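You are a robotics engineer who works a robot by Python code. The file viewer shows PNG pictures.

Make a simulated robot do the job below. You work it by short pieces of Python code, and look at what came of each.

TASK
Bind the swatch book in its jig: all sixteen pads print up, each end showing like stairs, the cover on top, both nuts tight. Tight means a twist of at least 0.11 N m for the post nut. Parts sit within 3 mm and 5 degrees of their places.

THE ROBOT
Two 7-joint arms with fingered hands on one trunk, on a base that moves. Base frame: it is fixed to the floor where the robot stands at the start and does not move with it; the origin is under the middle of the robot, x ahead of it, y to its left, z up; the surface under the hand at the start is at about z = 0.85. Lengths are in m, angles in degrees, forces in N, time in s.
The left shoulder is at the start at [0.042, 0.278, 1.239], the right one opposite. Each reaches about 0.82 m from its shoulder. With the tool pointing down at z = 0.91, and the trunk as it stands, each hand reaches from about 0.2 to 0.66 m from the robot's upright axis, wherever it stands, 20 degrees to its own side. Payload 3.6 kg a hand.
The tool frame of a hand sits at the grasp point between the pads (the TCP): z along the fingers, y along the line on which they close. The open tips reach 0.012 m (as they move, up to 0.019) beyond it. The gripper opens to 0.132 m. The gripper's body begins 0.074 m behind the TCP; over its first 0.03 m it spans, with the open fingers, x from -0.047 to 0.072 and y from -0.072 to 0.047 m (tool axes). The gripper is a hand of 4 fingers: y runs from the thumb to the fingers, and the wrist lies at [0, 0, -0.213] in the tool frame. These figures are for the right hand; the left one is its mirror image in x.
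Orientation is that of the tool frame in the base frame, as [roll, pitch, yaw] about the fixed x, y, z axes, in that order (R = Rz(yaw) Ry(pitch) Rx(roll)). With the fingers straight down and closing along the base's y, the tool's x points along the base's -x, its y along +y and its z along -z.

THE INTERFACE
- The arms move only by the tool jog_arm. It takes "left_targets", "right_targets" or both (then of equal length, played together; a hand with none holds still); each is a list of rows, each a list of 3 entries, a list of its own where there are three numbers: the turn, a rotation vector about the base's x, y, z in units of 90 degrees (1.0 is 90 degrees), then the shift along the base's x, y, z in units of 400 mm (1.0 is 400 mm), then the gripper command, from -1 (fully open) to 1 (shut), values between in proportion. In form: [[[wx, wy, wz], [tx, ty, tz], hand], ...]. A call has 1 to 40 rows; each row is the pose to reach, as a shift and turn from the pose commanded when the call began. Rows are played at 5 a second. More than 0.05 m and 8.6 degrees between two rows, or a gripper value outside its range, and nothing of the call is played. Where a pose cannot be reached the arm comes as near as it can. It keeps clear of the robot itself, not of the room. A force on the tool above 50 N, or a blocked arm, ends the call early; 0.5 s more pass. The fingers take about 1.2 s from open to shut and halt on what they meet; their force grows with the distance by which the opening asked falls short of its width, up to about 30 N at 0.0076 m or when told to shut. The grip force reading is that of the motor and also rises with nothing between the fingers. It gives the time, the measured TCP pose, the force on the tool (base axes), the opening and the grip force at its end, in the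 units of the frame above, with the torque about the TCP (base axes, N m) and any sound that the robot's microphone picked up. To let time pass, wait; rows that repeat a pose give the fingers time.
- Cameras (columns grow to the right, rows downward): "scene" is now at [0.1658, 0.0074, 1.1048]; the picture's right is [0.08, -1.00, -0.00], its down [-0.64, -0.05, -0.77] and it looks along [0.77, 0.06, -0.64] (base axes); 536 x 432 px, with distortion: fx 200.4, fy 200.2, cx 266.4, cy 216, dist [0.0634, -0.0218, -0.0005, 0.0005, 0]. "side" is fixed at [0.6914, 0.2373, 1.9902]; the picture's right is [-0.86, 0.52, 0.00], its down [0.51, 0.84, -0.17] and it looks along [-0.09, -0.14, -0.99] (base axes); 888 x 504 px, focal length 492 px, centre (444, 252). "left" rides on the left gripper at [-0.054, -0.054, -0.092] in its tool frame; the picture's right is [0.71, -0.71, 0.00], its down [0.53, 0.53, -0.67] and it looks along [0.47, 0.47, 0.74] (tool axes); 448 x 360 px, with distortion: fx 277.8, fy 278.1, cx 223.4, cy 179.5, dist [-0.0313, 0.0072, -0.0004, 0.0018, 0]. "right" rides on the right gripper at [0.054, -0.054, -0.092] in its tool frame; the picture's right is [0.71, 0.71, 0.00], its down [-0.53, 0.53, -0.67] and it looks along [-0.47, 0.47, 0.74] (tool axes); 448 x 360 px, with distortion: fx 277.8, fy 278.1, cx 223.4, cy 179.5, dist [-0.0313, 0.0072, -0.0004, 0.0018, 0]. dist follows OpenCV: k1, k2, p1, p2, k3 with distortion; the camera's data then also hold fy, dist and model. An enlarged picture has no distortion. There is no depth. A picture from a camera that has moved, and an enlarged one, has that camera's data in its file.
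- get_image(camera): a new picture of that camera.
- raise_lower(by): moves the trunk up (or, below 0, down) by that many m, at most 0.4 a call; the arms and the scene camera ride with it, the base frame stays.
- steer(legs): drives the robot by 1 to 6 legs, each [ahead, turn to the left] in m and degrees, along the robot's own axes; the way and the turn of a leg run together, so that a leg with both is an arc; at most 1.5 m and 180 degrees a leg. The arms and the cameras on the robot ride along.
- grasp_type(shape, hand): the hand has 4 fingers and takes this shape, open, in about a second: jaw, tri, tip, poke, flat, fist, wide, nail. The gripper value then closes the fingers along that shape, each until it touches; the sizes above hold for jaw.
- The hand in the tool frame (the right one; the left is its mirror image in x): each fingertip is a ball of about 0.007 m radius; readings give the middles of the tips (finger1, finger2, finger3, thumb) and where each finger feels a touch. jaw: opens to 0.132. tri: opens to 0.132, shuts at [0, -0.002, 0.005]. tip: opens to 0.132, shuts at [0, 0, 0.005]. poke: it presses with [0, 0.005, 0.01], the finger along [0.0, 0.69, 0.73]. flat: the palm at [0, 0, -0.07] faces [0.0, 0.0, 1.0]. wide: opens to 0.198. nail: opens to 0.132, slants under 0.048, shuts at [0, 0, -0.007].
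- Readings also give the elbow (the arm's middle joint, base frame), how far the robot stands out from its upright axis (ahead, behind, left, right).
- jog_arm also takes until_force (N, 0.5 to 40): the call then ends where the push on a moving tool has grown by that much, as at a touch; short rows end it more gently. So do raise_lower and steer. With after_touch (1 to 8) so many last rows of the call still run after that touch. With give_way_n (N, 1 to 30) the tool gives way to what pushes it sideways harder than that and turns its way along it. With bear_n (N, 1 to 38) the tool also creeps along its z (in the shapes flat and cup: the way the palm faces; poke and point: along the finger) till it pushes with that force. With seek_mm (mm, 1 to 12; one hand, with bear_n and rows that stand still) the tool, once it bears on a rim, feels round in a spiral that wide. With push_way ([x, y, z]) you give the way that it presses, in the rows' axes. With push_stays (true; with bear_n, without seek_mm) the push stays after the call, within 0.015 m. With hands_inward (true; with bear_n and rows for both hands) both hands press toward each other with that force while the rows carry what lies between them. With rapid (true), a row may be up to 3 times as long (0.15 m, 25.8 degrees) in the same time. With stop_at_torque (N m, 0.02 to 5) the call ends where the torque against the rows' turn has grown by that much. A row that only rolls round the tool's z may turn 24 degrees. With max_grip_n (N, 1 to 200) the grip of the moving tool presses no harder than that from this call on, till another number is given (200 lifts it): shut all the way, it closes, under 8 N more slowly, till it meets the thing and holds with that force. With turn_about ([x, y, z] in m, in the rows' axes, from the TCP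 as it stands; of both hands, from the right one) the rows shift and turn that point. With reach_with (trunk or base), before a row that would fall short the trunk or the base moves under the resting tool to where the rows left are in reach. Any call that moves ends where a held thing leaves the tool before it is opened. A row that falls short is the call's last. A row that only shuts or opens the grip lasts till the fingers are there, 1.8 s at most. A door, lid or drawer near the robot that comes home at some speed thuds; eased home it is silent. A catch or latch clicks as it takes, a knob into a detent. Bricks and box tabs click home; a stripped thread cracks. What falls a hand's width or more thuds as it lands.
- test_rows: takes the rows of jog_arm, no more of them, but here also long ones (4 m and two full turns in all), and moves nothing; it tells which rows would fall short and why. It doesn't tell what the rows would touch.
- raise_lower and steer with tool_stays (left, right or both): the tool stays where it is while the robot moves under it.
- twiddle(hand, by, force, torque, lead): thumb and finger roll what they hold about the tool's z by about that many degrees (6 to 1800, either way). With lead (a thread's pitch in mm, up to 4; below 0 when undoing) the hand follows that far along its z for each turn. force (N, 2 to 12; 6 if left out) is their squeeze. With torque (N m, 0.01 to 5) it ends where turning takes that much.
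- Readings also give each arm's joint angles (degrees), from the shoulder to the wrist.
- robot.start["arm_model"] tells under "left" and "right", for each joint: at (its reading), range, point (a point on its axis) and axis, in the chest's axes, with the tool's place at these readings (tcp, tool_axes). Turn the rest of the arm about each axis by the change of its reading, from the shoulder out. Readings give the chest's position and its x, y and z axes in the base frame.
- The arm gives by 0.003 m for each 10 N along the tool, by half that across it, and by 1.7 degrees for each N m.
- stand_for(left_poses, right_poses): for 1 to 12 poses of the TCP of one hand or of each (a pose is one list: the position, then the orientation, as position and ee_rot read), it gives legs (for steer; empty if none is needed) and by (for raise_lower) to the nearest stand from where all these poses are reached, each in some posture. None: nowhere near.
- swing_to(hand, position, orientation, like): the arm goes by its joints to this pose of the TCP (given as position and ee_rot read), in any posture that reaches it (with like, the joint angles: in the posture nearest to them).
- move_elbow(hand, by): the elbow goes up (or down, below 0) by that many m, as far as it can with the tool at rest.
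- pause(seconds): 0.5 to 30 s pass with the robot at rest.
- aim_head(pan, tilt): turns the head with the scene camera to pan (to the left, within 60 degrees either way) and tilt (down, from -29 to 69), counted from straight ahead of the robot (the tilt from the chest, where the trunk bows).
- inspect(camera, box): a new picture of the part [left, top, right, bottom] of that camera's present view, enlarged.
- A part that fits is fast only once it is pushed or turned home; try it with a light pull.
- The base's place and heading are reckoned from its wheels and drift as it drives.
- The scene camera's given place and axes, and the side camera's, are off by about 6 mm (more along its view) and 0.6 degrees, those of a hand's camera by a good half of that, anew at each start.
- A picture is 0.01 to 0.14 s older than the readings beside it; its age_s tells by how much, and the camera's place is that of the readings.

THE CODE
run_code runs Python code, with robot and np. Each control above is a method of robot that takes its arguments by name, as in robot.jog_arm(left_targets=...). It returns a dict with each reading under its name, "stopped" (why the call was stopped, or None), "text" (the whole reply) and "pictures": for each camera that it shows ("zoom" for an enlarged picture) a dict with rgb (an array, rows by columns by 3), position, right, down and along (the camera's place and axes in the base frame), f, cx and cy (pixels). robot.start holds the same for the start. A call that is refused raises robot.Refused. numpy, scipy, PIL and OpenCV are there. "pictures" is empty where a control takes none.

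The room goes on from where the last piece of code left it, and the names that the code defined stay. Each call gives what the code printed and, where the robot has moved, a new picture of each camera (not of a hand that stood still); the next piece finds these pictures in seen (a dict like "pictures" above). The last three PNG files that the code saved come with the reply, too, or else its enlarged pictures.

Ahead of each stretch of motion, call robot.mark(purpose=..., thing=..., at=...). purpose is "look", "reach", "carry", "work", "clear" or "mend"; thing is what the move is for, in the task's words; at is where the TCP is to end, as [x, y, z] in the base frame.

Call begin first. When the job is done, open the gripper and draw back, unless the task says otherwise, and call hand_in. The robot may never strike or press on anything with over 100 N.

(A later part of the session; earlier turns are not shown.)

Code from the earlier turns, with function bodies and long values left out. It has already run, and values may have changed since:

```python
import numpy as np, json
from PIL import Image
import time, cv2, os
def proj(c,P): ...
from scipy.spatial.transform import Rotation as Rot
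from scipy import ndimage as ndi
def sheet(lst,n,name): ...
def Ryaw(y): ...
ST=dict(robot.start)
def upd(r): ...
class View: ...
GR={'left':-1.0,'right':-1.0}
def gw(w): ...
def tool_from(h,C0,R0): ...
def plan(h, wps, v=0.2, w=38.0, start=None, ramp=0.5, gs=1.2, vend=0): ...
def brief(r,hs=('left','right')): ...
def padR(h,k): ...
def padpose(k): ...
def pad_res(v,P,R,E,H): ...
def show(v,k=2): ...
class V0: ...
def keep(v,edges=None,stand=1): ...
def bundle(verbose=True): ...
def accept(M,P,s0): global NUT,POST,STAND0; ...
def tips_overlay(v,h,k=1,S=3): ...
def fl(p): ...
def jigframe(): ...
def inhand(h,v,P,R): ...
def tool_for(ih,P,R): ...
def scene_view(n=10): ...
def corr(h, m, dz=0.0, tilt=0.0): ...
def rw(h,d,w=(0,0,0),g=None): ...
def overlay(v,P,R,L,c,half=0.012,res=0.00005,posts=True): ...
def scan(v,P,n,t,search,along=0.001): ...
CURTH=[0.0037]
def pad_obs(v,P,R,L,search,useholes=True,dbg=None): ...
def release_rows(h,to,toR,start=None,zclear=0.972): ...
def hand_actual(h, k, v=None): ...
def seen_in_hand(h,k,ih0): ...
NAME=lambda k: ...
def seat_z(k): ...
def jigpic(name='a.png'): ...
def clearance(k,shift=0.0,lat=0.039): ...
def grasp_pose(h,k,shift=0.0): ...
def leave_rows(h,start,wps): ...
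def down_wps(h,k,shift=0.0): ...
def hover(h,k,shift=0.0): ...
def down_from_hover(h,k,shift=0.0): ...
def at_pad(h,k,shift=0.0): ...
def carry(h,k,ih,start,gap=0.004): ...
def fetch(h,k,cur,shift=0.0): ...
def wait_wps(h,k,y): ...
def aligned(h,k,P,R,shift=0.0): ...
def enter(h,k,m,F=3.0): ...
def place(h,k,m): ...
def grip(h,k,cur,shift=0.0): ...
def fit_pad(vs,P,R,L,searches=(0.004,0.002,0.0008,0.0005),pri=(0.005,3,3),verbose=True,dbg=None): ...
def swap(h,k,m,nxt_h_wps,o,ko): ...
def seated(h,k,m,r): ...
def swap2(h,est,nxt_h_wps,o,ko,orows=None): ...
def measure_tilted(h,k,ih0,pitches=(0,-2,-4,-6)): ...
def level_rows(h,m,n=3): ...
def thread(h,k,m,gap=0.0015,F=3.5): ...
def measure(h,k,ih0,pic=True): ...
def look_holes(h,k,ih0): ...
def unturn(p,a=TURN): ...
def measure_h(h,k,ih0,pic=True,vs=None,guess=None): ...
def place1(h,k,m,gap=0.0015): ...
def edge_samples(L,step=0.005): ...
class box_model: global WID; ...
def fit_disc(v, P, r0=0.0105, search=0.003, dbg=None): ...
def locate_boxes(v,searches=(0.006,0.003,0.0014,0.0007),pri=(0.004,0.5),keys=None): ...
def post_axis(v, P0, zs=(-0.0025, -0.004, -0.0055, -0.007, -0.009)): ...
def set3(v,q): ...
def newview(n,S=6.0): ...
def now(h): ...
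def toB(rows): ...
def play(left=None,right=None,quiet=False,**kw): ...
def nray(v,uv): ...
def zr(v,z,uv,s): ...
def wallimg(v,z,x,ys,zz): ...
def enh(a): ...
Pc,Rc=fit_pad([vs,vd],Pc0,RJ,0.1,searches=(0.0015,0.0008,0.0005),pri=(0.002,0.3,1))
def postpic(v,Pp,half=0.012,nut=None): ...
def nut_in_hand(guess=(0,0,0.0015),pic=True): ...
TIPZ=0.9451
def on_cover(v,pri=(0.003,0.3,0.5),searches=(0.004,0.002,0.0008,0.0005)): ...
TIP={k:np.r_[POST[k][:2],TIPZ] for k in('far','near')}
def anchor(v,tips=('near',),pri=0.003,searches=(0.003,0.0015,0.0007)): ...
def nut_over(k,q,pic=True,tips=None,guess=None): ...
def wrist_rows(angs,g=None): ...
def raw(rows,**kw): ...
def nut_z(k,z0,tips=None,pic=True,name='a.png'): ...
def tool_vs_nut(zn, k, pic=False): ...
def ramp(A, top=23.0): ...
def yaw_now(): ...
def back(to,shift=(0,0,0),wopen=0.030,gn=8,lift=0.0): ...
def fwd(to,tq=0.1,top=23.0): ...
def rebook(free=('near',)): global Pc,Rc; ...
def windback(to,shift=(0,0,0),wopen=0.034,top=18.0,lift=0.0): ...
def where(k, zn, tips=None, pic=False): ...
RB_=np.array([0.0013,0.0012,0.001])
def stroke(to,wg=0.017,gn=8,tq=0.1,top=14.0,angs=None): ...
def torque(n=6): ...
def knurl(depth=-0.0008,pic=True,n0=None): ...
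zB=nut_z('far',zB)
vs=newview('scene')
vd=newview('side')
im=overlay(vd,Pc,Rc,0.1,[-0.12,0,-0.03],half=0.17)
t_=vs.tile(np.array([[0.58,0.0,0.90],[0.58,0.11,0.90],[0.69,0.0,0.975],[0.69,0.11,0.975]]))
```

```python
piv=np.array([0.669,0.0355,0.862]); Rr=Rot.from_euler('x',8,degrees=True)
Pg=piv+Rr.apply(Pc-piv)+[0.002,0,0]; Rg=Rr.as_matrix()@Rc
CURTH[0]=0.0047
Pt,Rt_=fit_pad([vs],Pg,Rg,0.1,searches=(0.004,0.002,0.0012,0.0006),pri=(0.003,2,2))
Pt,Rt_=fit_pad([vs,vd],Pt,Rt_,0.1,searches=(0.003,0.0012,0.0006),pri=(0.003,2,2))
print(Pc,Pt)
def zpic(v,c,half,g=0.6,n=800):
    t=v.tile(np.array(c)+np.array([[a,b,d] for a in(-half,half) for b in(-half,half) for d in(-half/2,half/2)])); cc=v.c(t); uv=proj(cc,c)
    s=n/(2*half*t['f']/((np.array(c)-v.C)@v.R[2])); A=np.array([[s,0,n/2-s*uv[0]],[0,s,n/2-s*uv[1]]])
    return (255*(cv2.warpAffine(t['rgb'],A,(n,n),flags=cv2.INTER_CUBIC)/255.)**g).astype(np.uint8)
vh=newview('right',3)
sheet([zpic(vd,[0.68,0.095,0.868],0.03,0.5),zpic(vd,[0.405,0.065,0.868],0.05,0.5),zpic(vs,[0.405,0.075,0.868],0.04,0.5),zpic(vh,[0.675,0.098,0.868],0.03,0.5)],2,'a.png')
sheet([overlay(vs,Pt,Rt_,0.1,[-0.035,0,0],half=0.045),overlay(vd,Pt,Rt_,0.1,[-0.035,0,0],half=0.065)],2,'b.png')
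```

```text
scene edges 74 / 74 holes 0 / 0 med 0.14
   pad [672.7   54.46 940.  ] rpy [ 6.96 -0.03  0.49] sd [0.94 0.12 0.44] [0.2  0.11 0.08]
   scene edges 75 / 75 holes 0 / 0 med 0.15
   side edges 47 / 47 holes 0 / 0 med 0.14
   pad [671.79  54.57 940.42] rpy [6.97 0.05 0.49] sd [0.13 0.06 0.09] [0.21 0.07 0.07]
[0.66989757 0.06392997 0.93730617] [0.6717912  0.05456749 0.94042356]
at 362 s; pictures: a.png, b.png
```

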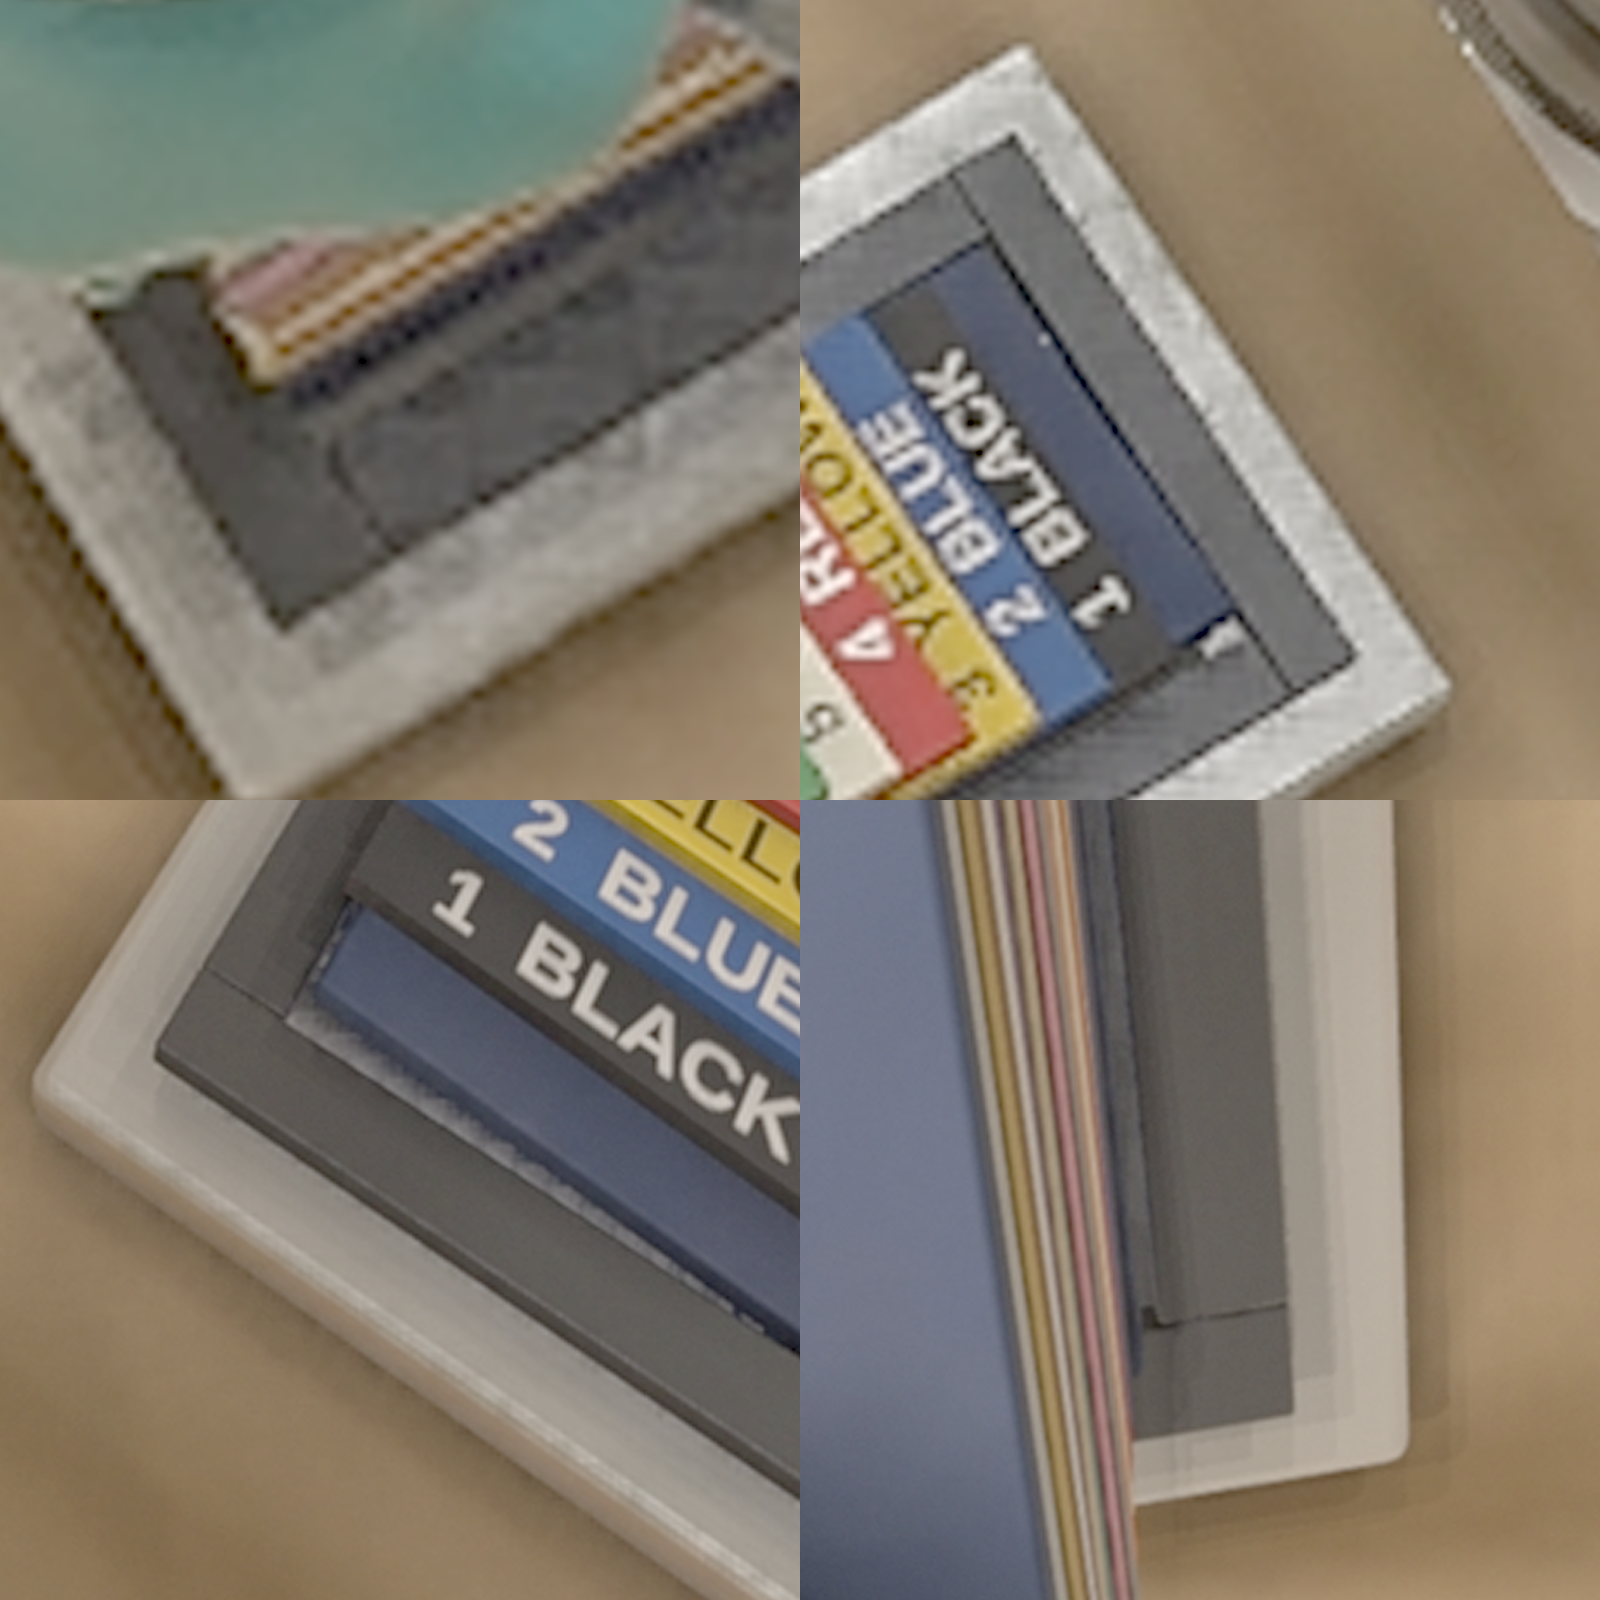

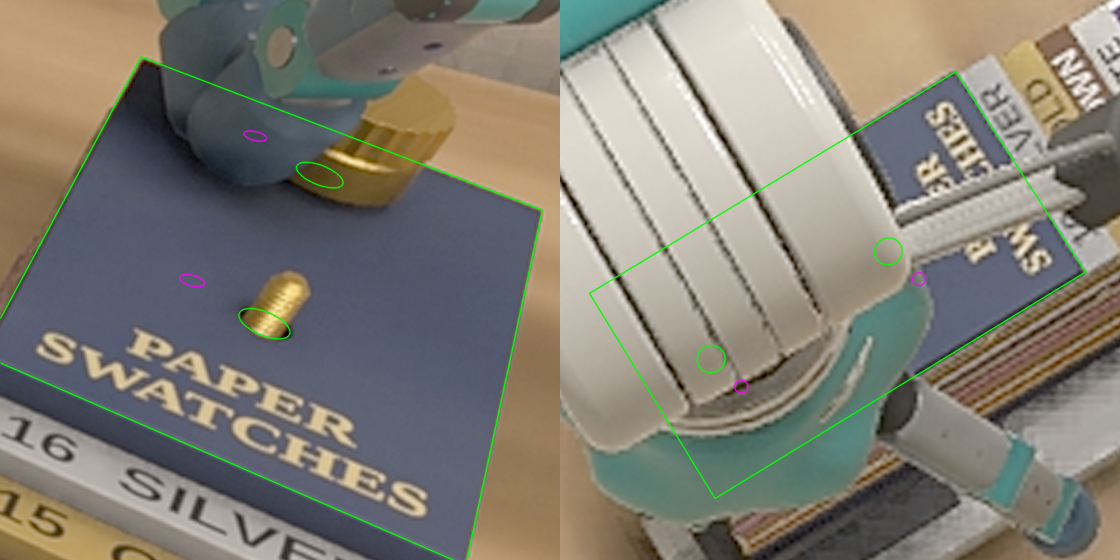

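```python
robot.mark(purpose='mend',thing='swatch book',at=[0.662,0.080,0.955])
fs=[0.05,0.12,0.2,0.29,0.38,0.47,0.56,0.64,0.72,0.8,0.88,0.95,1,1]
r=play(right=[rw('right',np.array([-0.005,0.015,0.001])*f) for f in fs],max_grip_n=8)
vs=newview('scene'); vd=newview('side')
CURTH[0]=0.0047; Px,Rx=fit_pad([vs,vd],Pc+[0.001,0,0],Rc,0.1,searches=(0.003,0.0015,0.0008,0.0005),pri=(0.002,1,1))
jigpic('a.png')
im=overlay(vd,Pc,Rc,0.1,[-0.12,0,-0.03],half=0.17); Image.fromarray(im).resize((1120,1120)).save('b.png')
```

```text
t 365.0 stopped: stopped in row 14 (right hand): the held thing left the tool; the commanded pose is now the measured one []
  right [0.664, 0.0774, 0.9507] [-179.8, 0.0, 124.0] F [-0.3, 0.2, 0.4] T [0.0, -0.01, -0.02] w 0.0 gf 5.3
  >> ["right joints allow a turn about the tool's z of: [120.0, -230.0]", 'stopped in row 14 (right hand): the held thing left the tool; the commanded pose is now the measured one']
   scene edges 69 / 69 holes 0 / 0 med 0.23
   side edges 34 / 35 holes 0 / 0 med 0.21
   pad [670.85  63.99 937.18] rpy [-0.34  0.02  0.37] sd [0.05 0.04 0.07] [0.18 0.06 0.04]
at 365 s; pictures: scene, right, side, a.png, b.png
```

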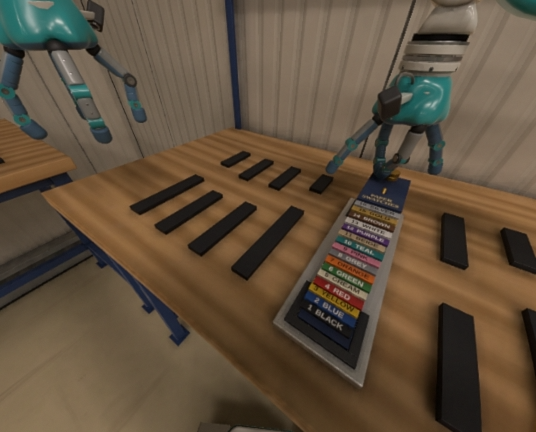

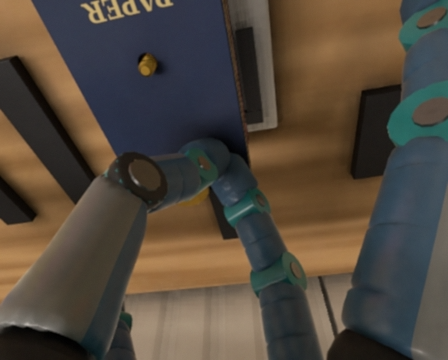

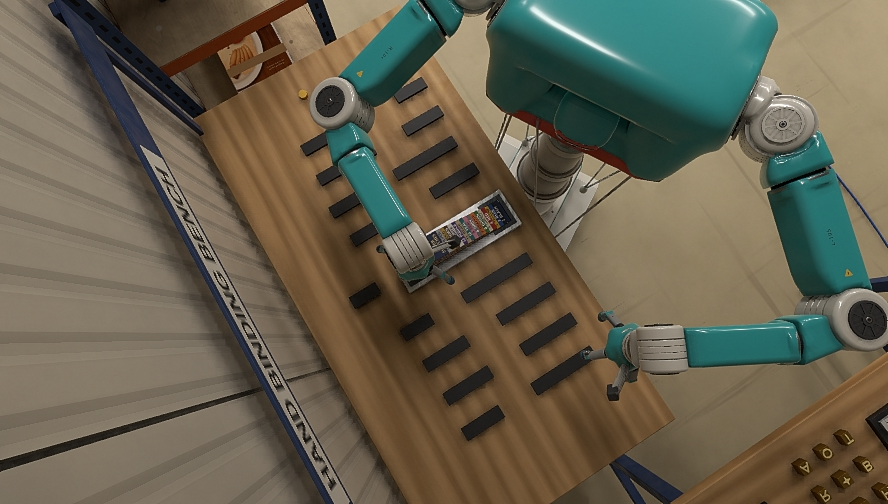

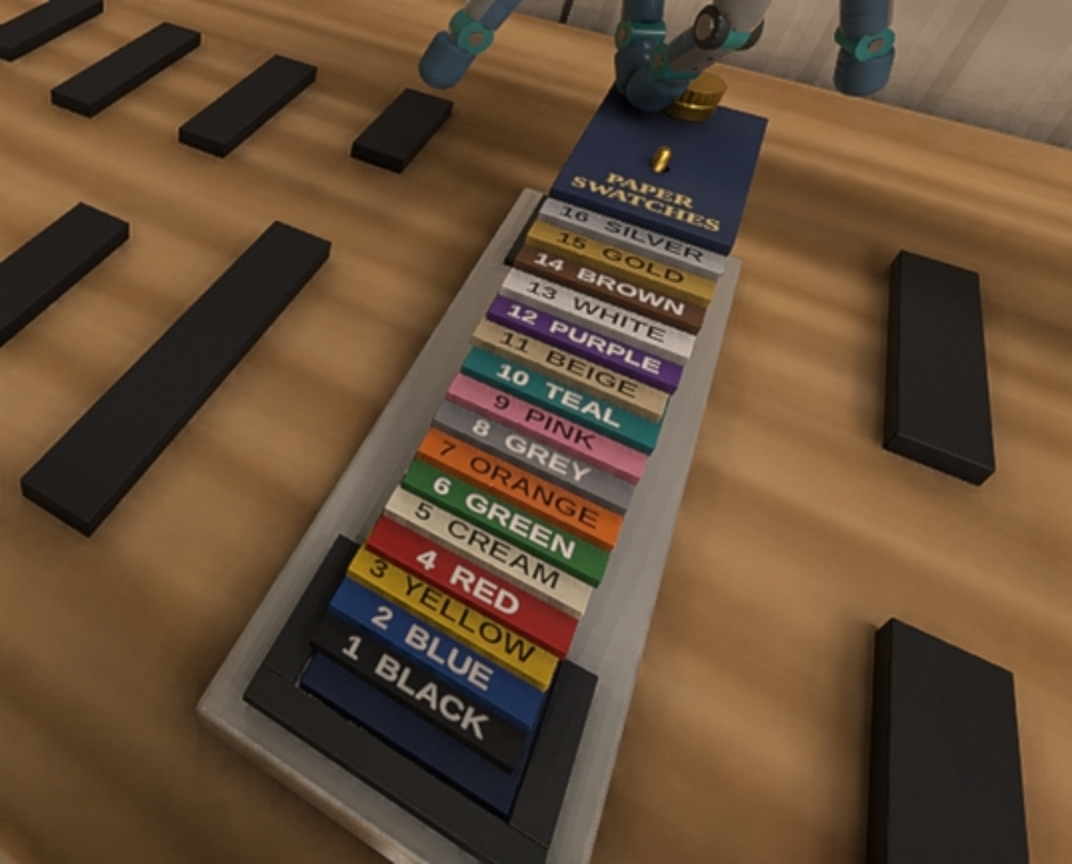

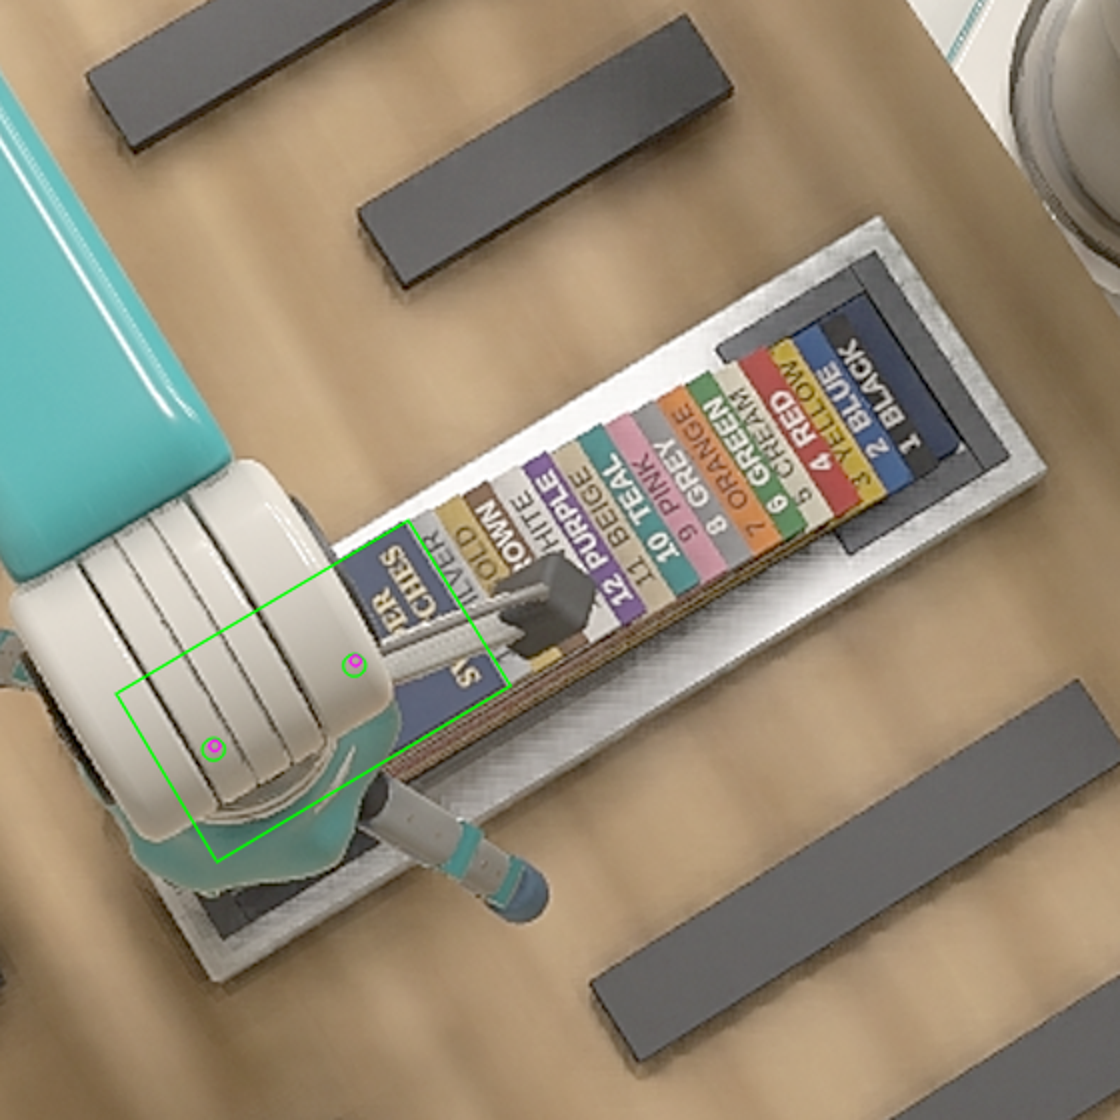

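```python
rebook()
p0,R0=now('right')
tg=np.r_[POST['far'][:2]-RB_[:2],0.976]
rows=plan('right',[(p0+[-0.001,0.002,0.018],None,None,0.005,0.06),(tg,Ryaw(180),None,0)],start=(p0,R0),v=0.1)
robot.mark(purpose='mend',thing='first post nut',at=fl(np.r_[POST['far'][:2],0.952]))
r=play(right=rows)
r=upd(robot.grasp_type(shape='jaw',hand='right')); GR['right']=-1.0; brief(r,['right'])
rebook()
zB=nut_z('far',0.9521,name='b.png')
Pn=nut_over('far',np.array([0,0,0.024]),guess=np.r_[POST['far'][:2],zB])
vh=newview('right',5); p0,R0=tool_from('right',vh.C0,vh.R0); C_=vh.C.copy(); anchor(vh); pt=p0+vh.C-C_
print('true TCP',(pt*1e3).round(2),'nut in tool',(R0.inv().apply(Pn-pt)*1e3).round(2),'world',((Pn-pt)*1e3).round(2),R0.as_euler('xyz',degrees=True))
```

```text
scene edges 73 / 73 holes 0 / 0 med 0.26
   side edges 30 / 30 holes 0 / 0 med 0.16
   pad [670.83  63.98 937.24] rpy [-0.06 -0.01  0.38] sd [0.05 0.04 0.06] [0.1  0.04 0.04]
   side sees tip near off [-1.5  1. ] scene flanks [ 0.09 -0.15]
   book shift [0.93 0.05 0.  ]
t 367.7 stopped: None []
  right [0.6705, 0.0605, 0.9739] [-180.0, -0.2, 179.8] F [0.0, -0.1, -0.3] T [0.0, 0.02, 0.03] w 0.0 gf 8.5
  >> ["right joints allow a turn about the tool's z of: [180.0, -170.0]"]
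t 368.6 stopped: None []
  right [0.6705, 0.0606, 0.9741] [-180.0, -0.2, 179.7] F [0.4, 0.4, 0.0] T [0.02, -0.01, -0.01] w 0.1317 gf 0.0
   scene edges 71 / 71 holes 0 / 0 med 0.24
   side edges 47 / 49 holes 0 / 0 med 0.21
   pad [670.79  63.97 937.29] rpy [-0.02 -0.04  0.41] sd [0.05 0.04 0.05] [0.08 0.04 0.04]
   side sees tip near off [0.6 0. ] scene flanks [ 0.09 -0.17]
   book shift [-0.04 -0.01  0.  ]
   scene camera shifted [-0.21 -0.    0.19] edges 71 / 71 tips [array([ 0.04, -0.26,  0.08])]
   nut top z 950.99 y off -1.61 gap to cover 1.29 r 10.9
   scene camera shifted [-0.22 -0.    0.19] edges 71 / 71 tips [array([ 0.04, -0.26,  0.08])]
   right camera shifted [ 1.87  2.15 -0.94] edges 32 / 35 tips [array([-0.6 ,  0.  , -0.01])]
   by hand cam alone [671.21  64.9  949.52]
   res mm [array([-0.55, -0.78]), array([-0.52, -1.02])] r [np.float64(10.9), np.float64(10.5)]
   nut top [670.92  63.5  951.47] off post [ 0.82 -0.97] bottom over tip -6.03 over cover 1.76
   right camera shifted [ 1.85  2.13 -0.9 ] edges 33 / 35 tips [array([-0.6 ,  0.  , -0.01])]
true TCP [671.2   64.93 973.56] nut in tool [ 0.27 -1.39 22.09] world [ -0.28  -1.43 -22.09] [-1.79887017e+02 -2.47529971e-02  1.79984757e+02]
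at 369 s; pictures: scene, right, side, b.png, a.png
```

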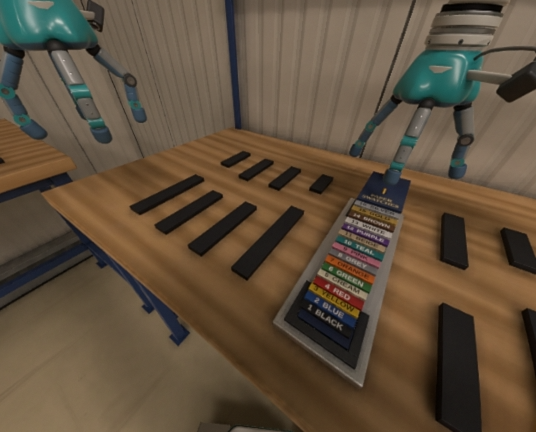

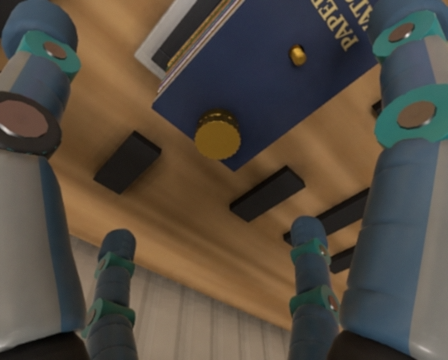

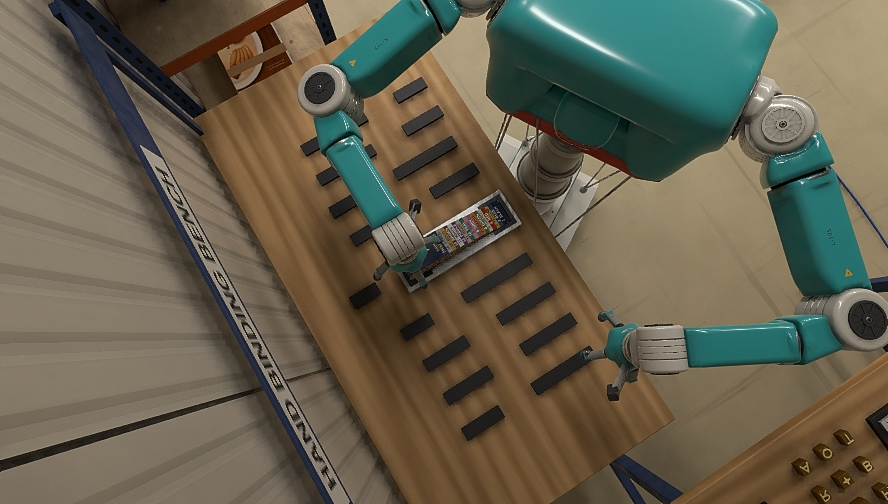

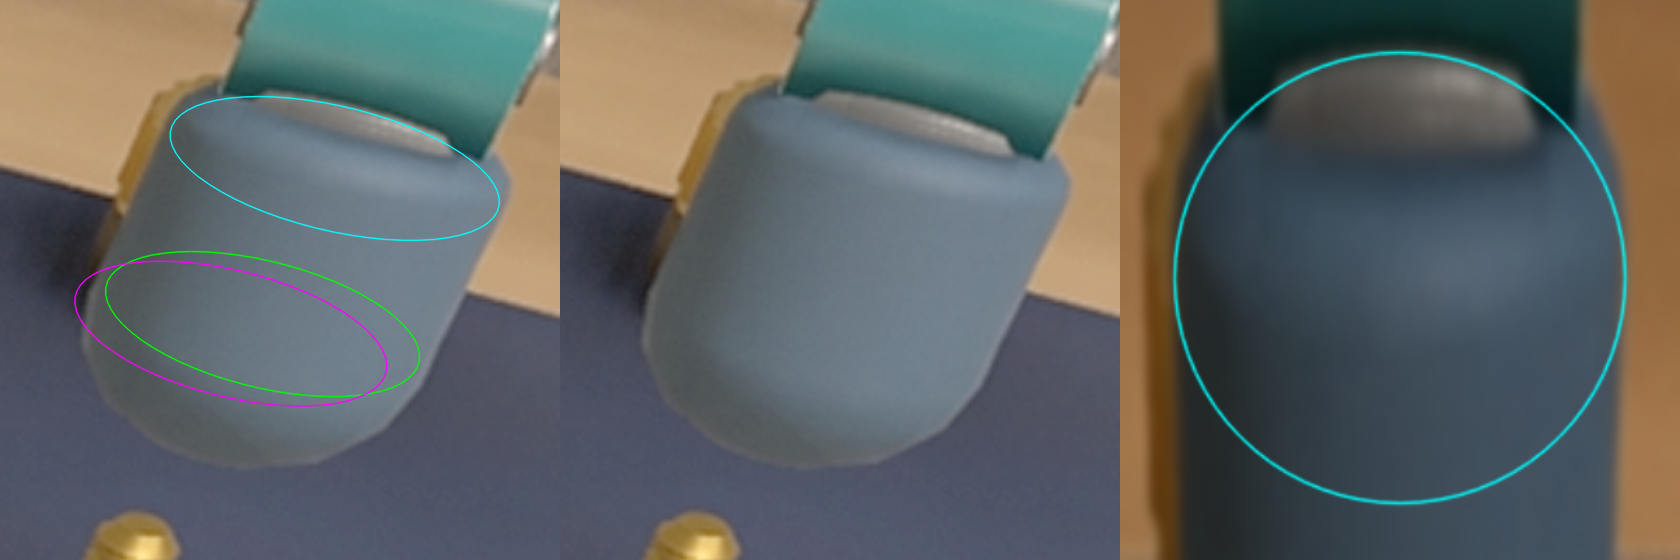

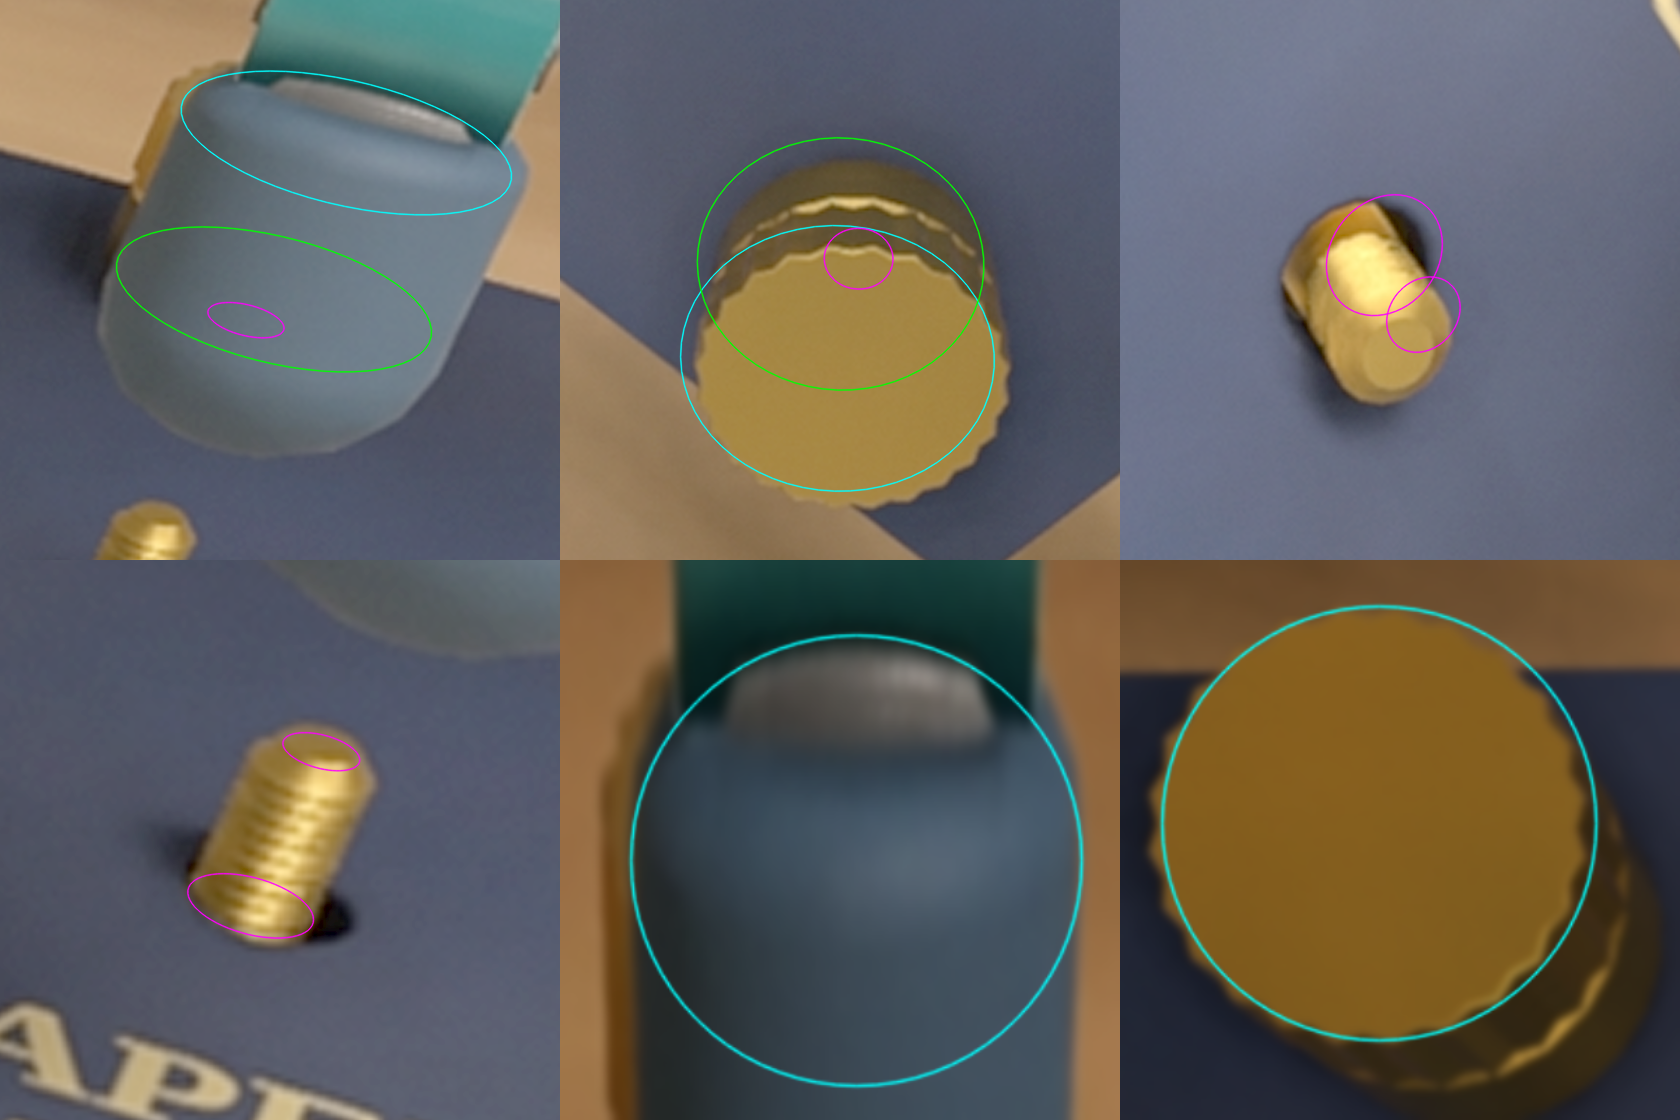

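```python
for k in('far','near'): POST[k]=POST[k]+[0.0006,0,0]; TIP[k]=np.r_[POST[k][:2],TIPZ]
zB=0.9521
vh=newview('right',5); p0,R0=tool_from('right',vh.C0,vh.R0); C_=vh.C.copy(); vh.C=vh.C+[0.001,0.001,0.0007]; anchor(vh,searches=(0.0025,0.0018,0.0007)); pt=p0+vh.C-C_
Pm,r_,n_=fit_disc(vh,np.r_[POST['far'][:2],zB],search=0.002); print('bias',((pt-p0)*1e3).round(2),'nut-post',((Pm-POST['far'])*1e3).round(2)[:2],r_,'nut-TCP',((Pm-pt)*1e3).round(2))
d=Pm-pt+[0,0,-0.0003]
if np.abs(d[:2]).max()<0.003 and -0.025<d[2]<-0.02:
    rows=[rw('right',d*np.array([a,a,b]),g=gw(w)) for a,b,w in((0.3,0.05,0.11),(0.7,0.2,0.088),(1,0.4,0.066),(1,0.6,0.046),(1,0.78,0.036),(1,0.92,0.036),(1,1,0.036),(1,1,0.036))]
    r=play(right=rows); print(r['right_fingertips'])
    q,vh=nut_in_hand((0,0,-0.0003))
    ph=knurl(n0=24,pic=False)
    vs=newview('scene'); Image.fromarray(zpic(vs,[0.67,0.064,0.955],0.055,0.6,1100)).save('b.png')
```

```text
right camera shifted [ 1.42  1.77 -2.61] edges 31 / 34 tips [array([-0.6 ,  0.01, -0.01])]
bias [ 2.42  2.77 -1.91] nut-post [0.3 0.7] 0.0102 nut-TCP [ -0.77  -0.41 -20.45]
t 370.7 stopped: None []
  right [0.6696, 0.0619, 0.9536] [-180.0, -0.2, 179.7] F [0.1, 0.6, 0.0] T [-0.02, -0.04, 0.01] w 0.0381 gf 0.2
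  >> ["right joints allow a turn about the tool's z of: [180.0, -170.0]"]
[[0.0219, 0.0002, 0.0047], [-0.0006, 0.0235, 0.0045], [-0.0226, 0.0002, 0.0046], [-0.0002, -0.0256, 0.0051]]
nut top in tool [ 0.2 -0.6 -0.3] r 10.2 per mm deeper [-0.61  0.57  1.  ]
   teeth 24 amp 0.171 tooth at 6.76 deg; hand yaw 179.91
at 371 s; pictures: scene, right, side, a.png, b.png
```

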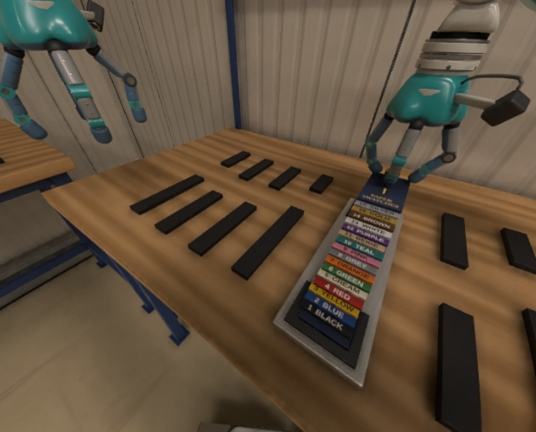

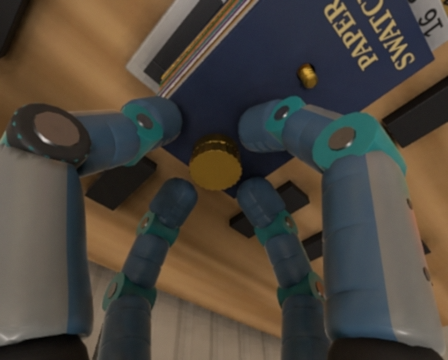

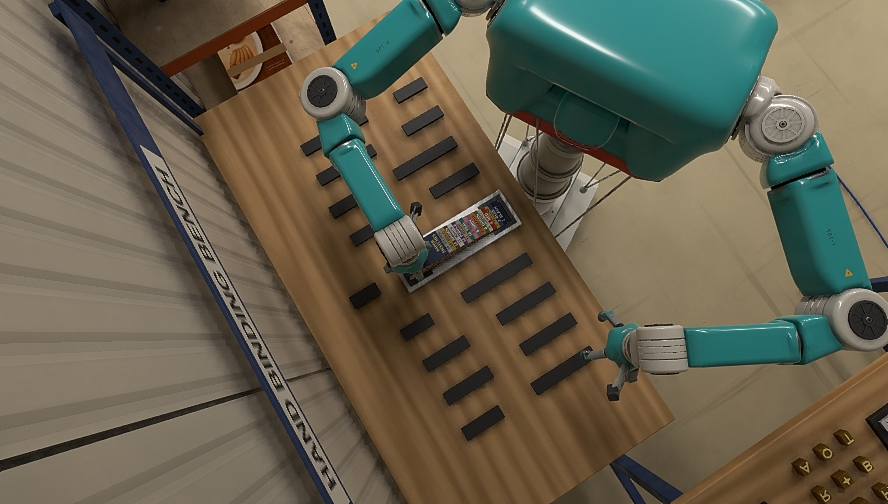

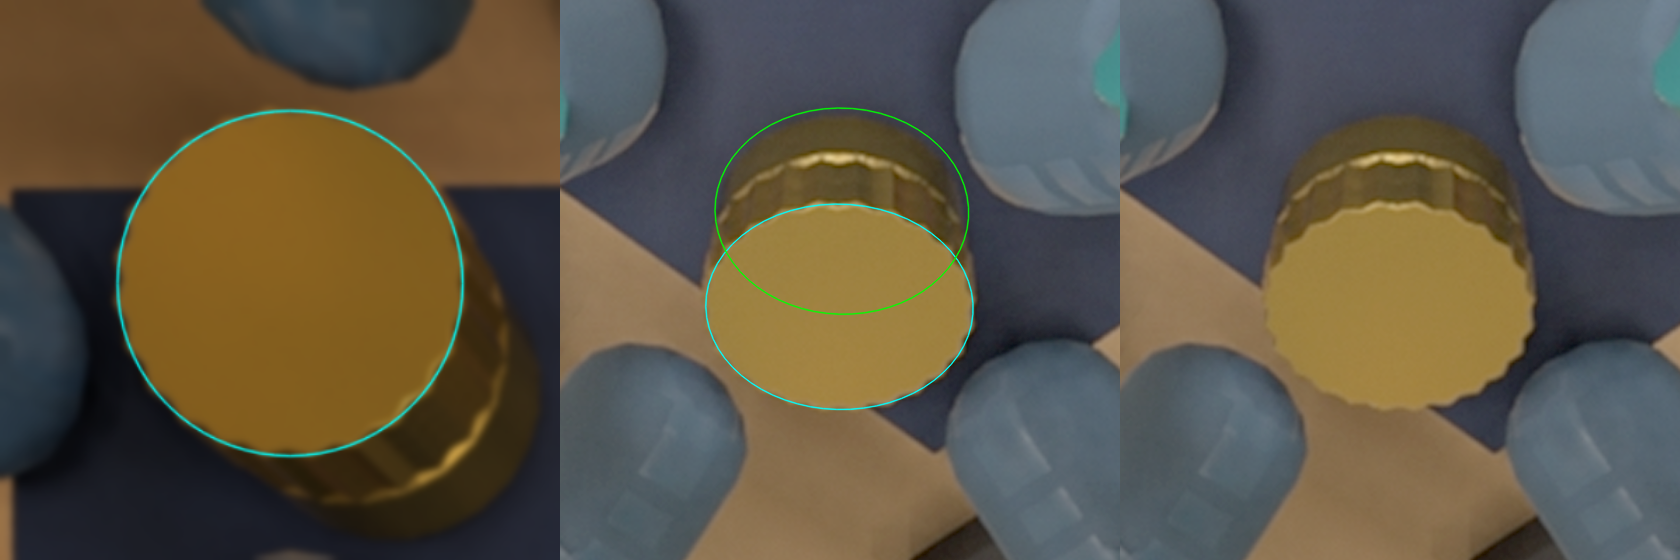

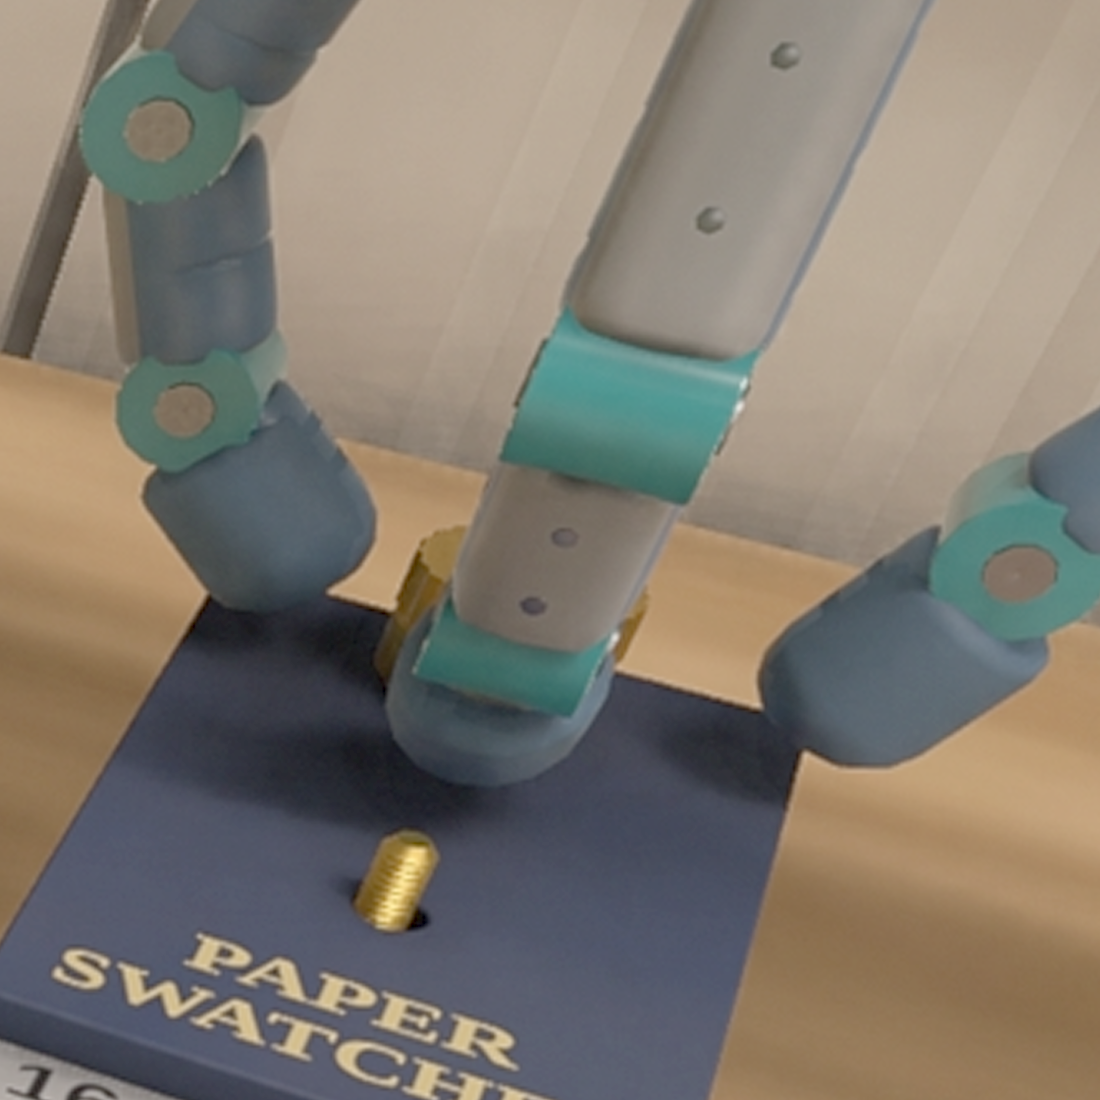

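```python
def sideon(xc,yc,name):
    vs=newview('scene'); ys=np.arange(yc+0.06,yc-0.06,-0.0001); zz=np.arange(0.985,0.93,-0.0001)
    t=vs.tile(np.array([[xc,y,z] for y in(ys[0],ys[-1]) for z in(zz[0],zz[-1])])); im=wallimg(vs,t,xc,ys,zz); im=(255*(im/255.)**0.6).astype(np.uint8)
    for rr in np.arange(-50,51,10): cv2.line(im,(600+rr*10,0),(600+rr*10,549),(255,255,0) if rr else (255,0,0),1)
    for z in np.arange(0.935,0.985,0.005): cv2.line(im,(0,int(round((0.985-z)*1e4))),(1199,int(round((0.985-z)*1e4))),(0,255,255) if abs(z-0.95)>1e-4 else (255,0,0),1)
    return im
im1=sideon(0.6695,0.0640,'')
d=np.array([0.0012,0.0004,-0.0022])
r=play(right=[rw('right',d),rw('right',d),rw('right',d,g=1.0)],max_grip_n=7); print(r['right_fingertips'])
q,vh=nut_in_hand((0,0,0.0))
ph=knurl(n0=24,pic=False)
im2=sideon(0.6707,0.0644,''); Image.fromarray(np.vstack([im1,im2])).save('b.png')
```

```text
t 372.6 stopped: None [('right_touch', [[0.0105, 0.0003, 0.0048], [-0.0002, 0.0115, 0.006], [-0.0106, -0.0008, 0.0045], [0.0001, -0.0094, 0.006]])]
  right [0.6717, 0.0616, 0.9519] [-180.0, -0.2, 179.7] F [0.5, 0.5, -0.4] T [0.03, 0.02, 0.0] w 0.0144 gf 6.9
  >> ["right joints allow a turn about the tool's z of: [180.0, -170.0]"]
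[[0.015, -0.0002, 0.0041], [0.0, 0.0162, 0.0062], [-0.0151, 0.0002, 0.0054], [-0.0005, -0.0131, 0.0064]]
nut top in tool [ 0.   1.1 -0. ] r 10.5 per mm deeper [-0.62  0.59  1.  ]
   teeth 24 amp 0.13 tooth at 6.61 deg; hand yaw 179.97
at 373 s; pictures: scene, right, side, a.png, b.png
```

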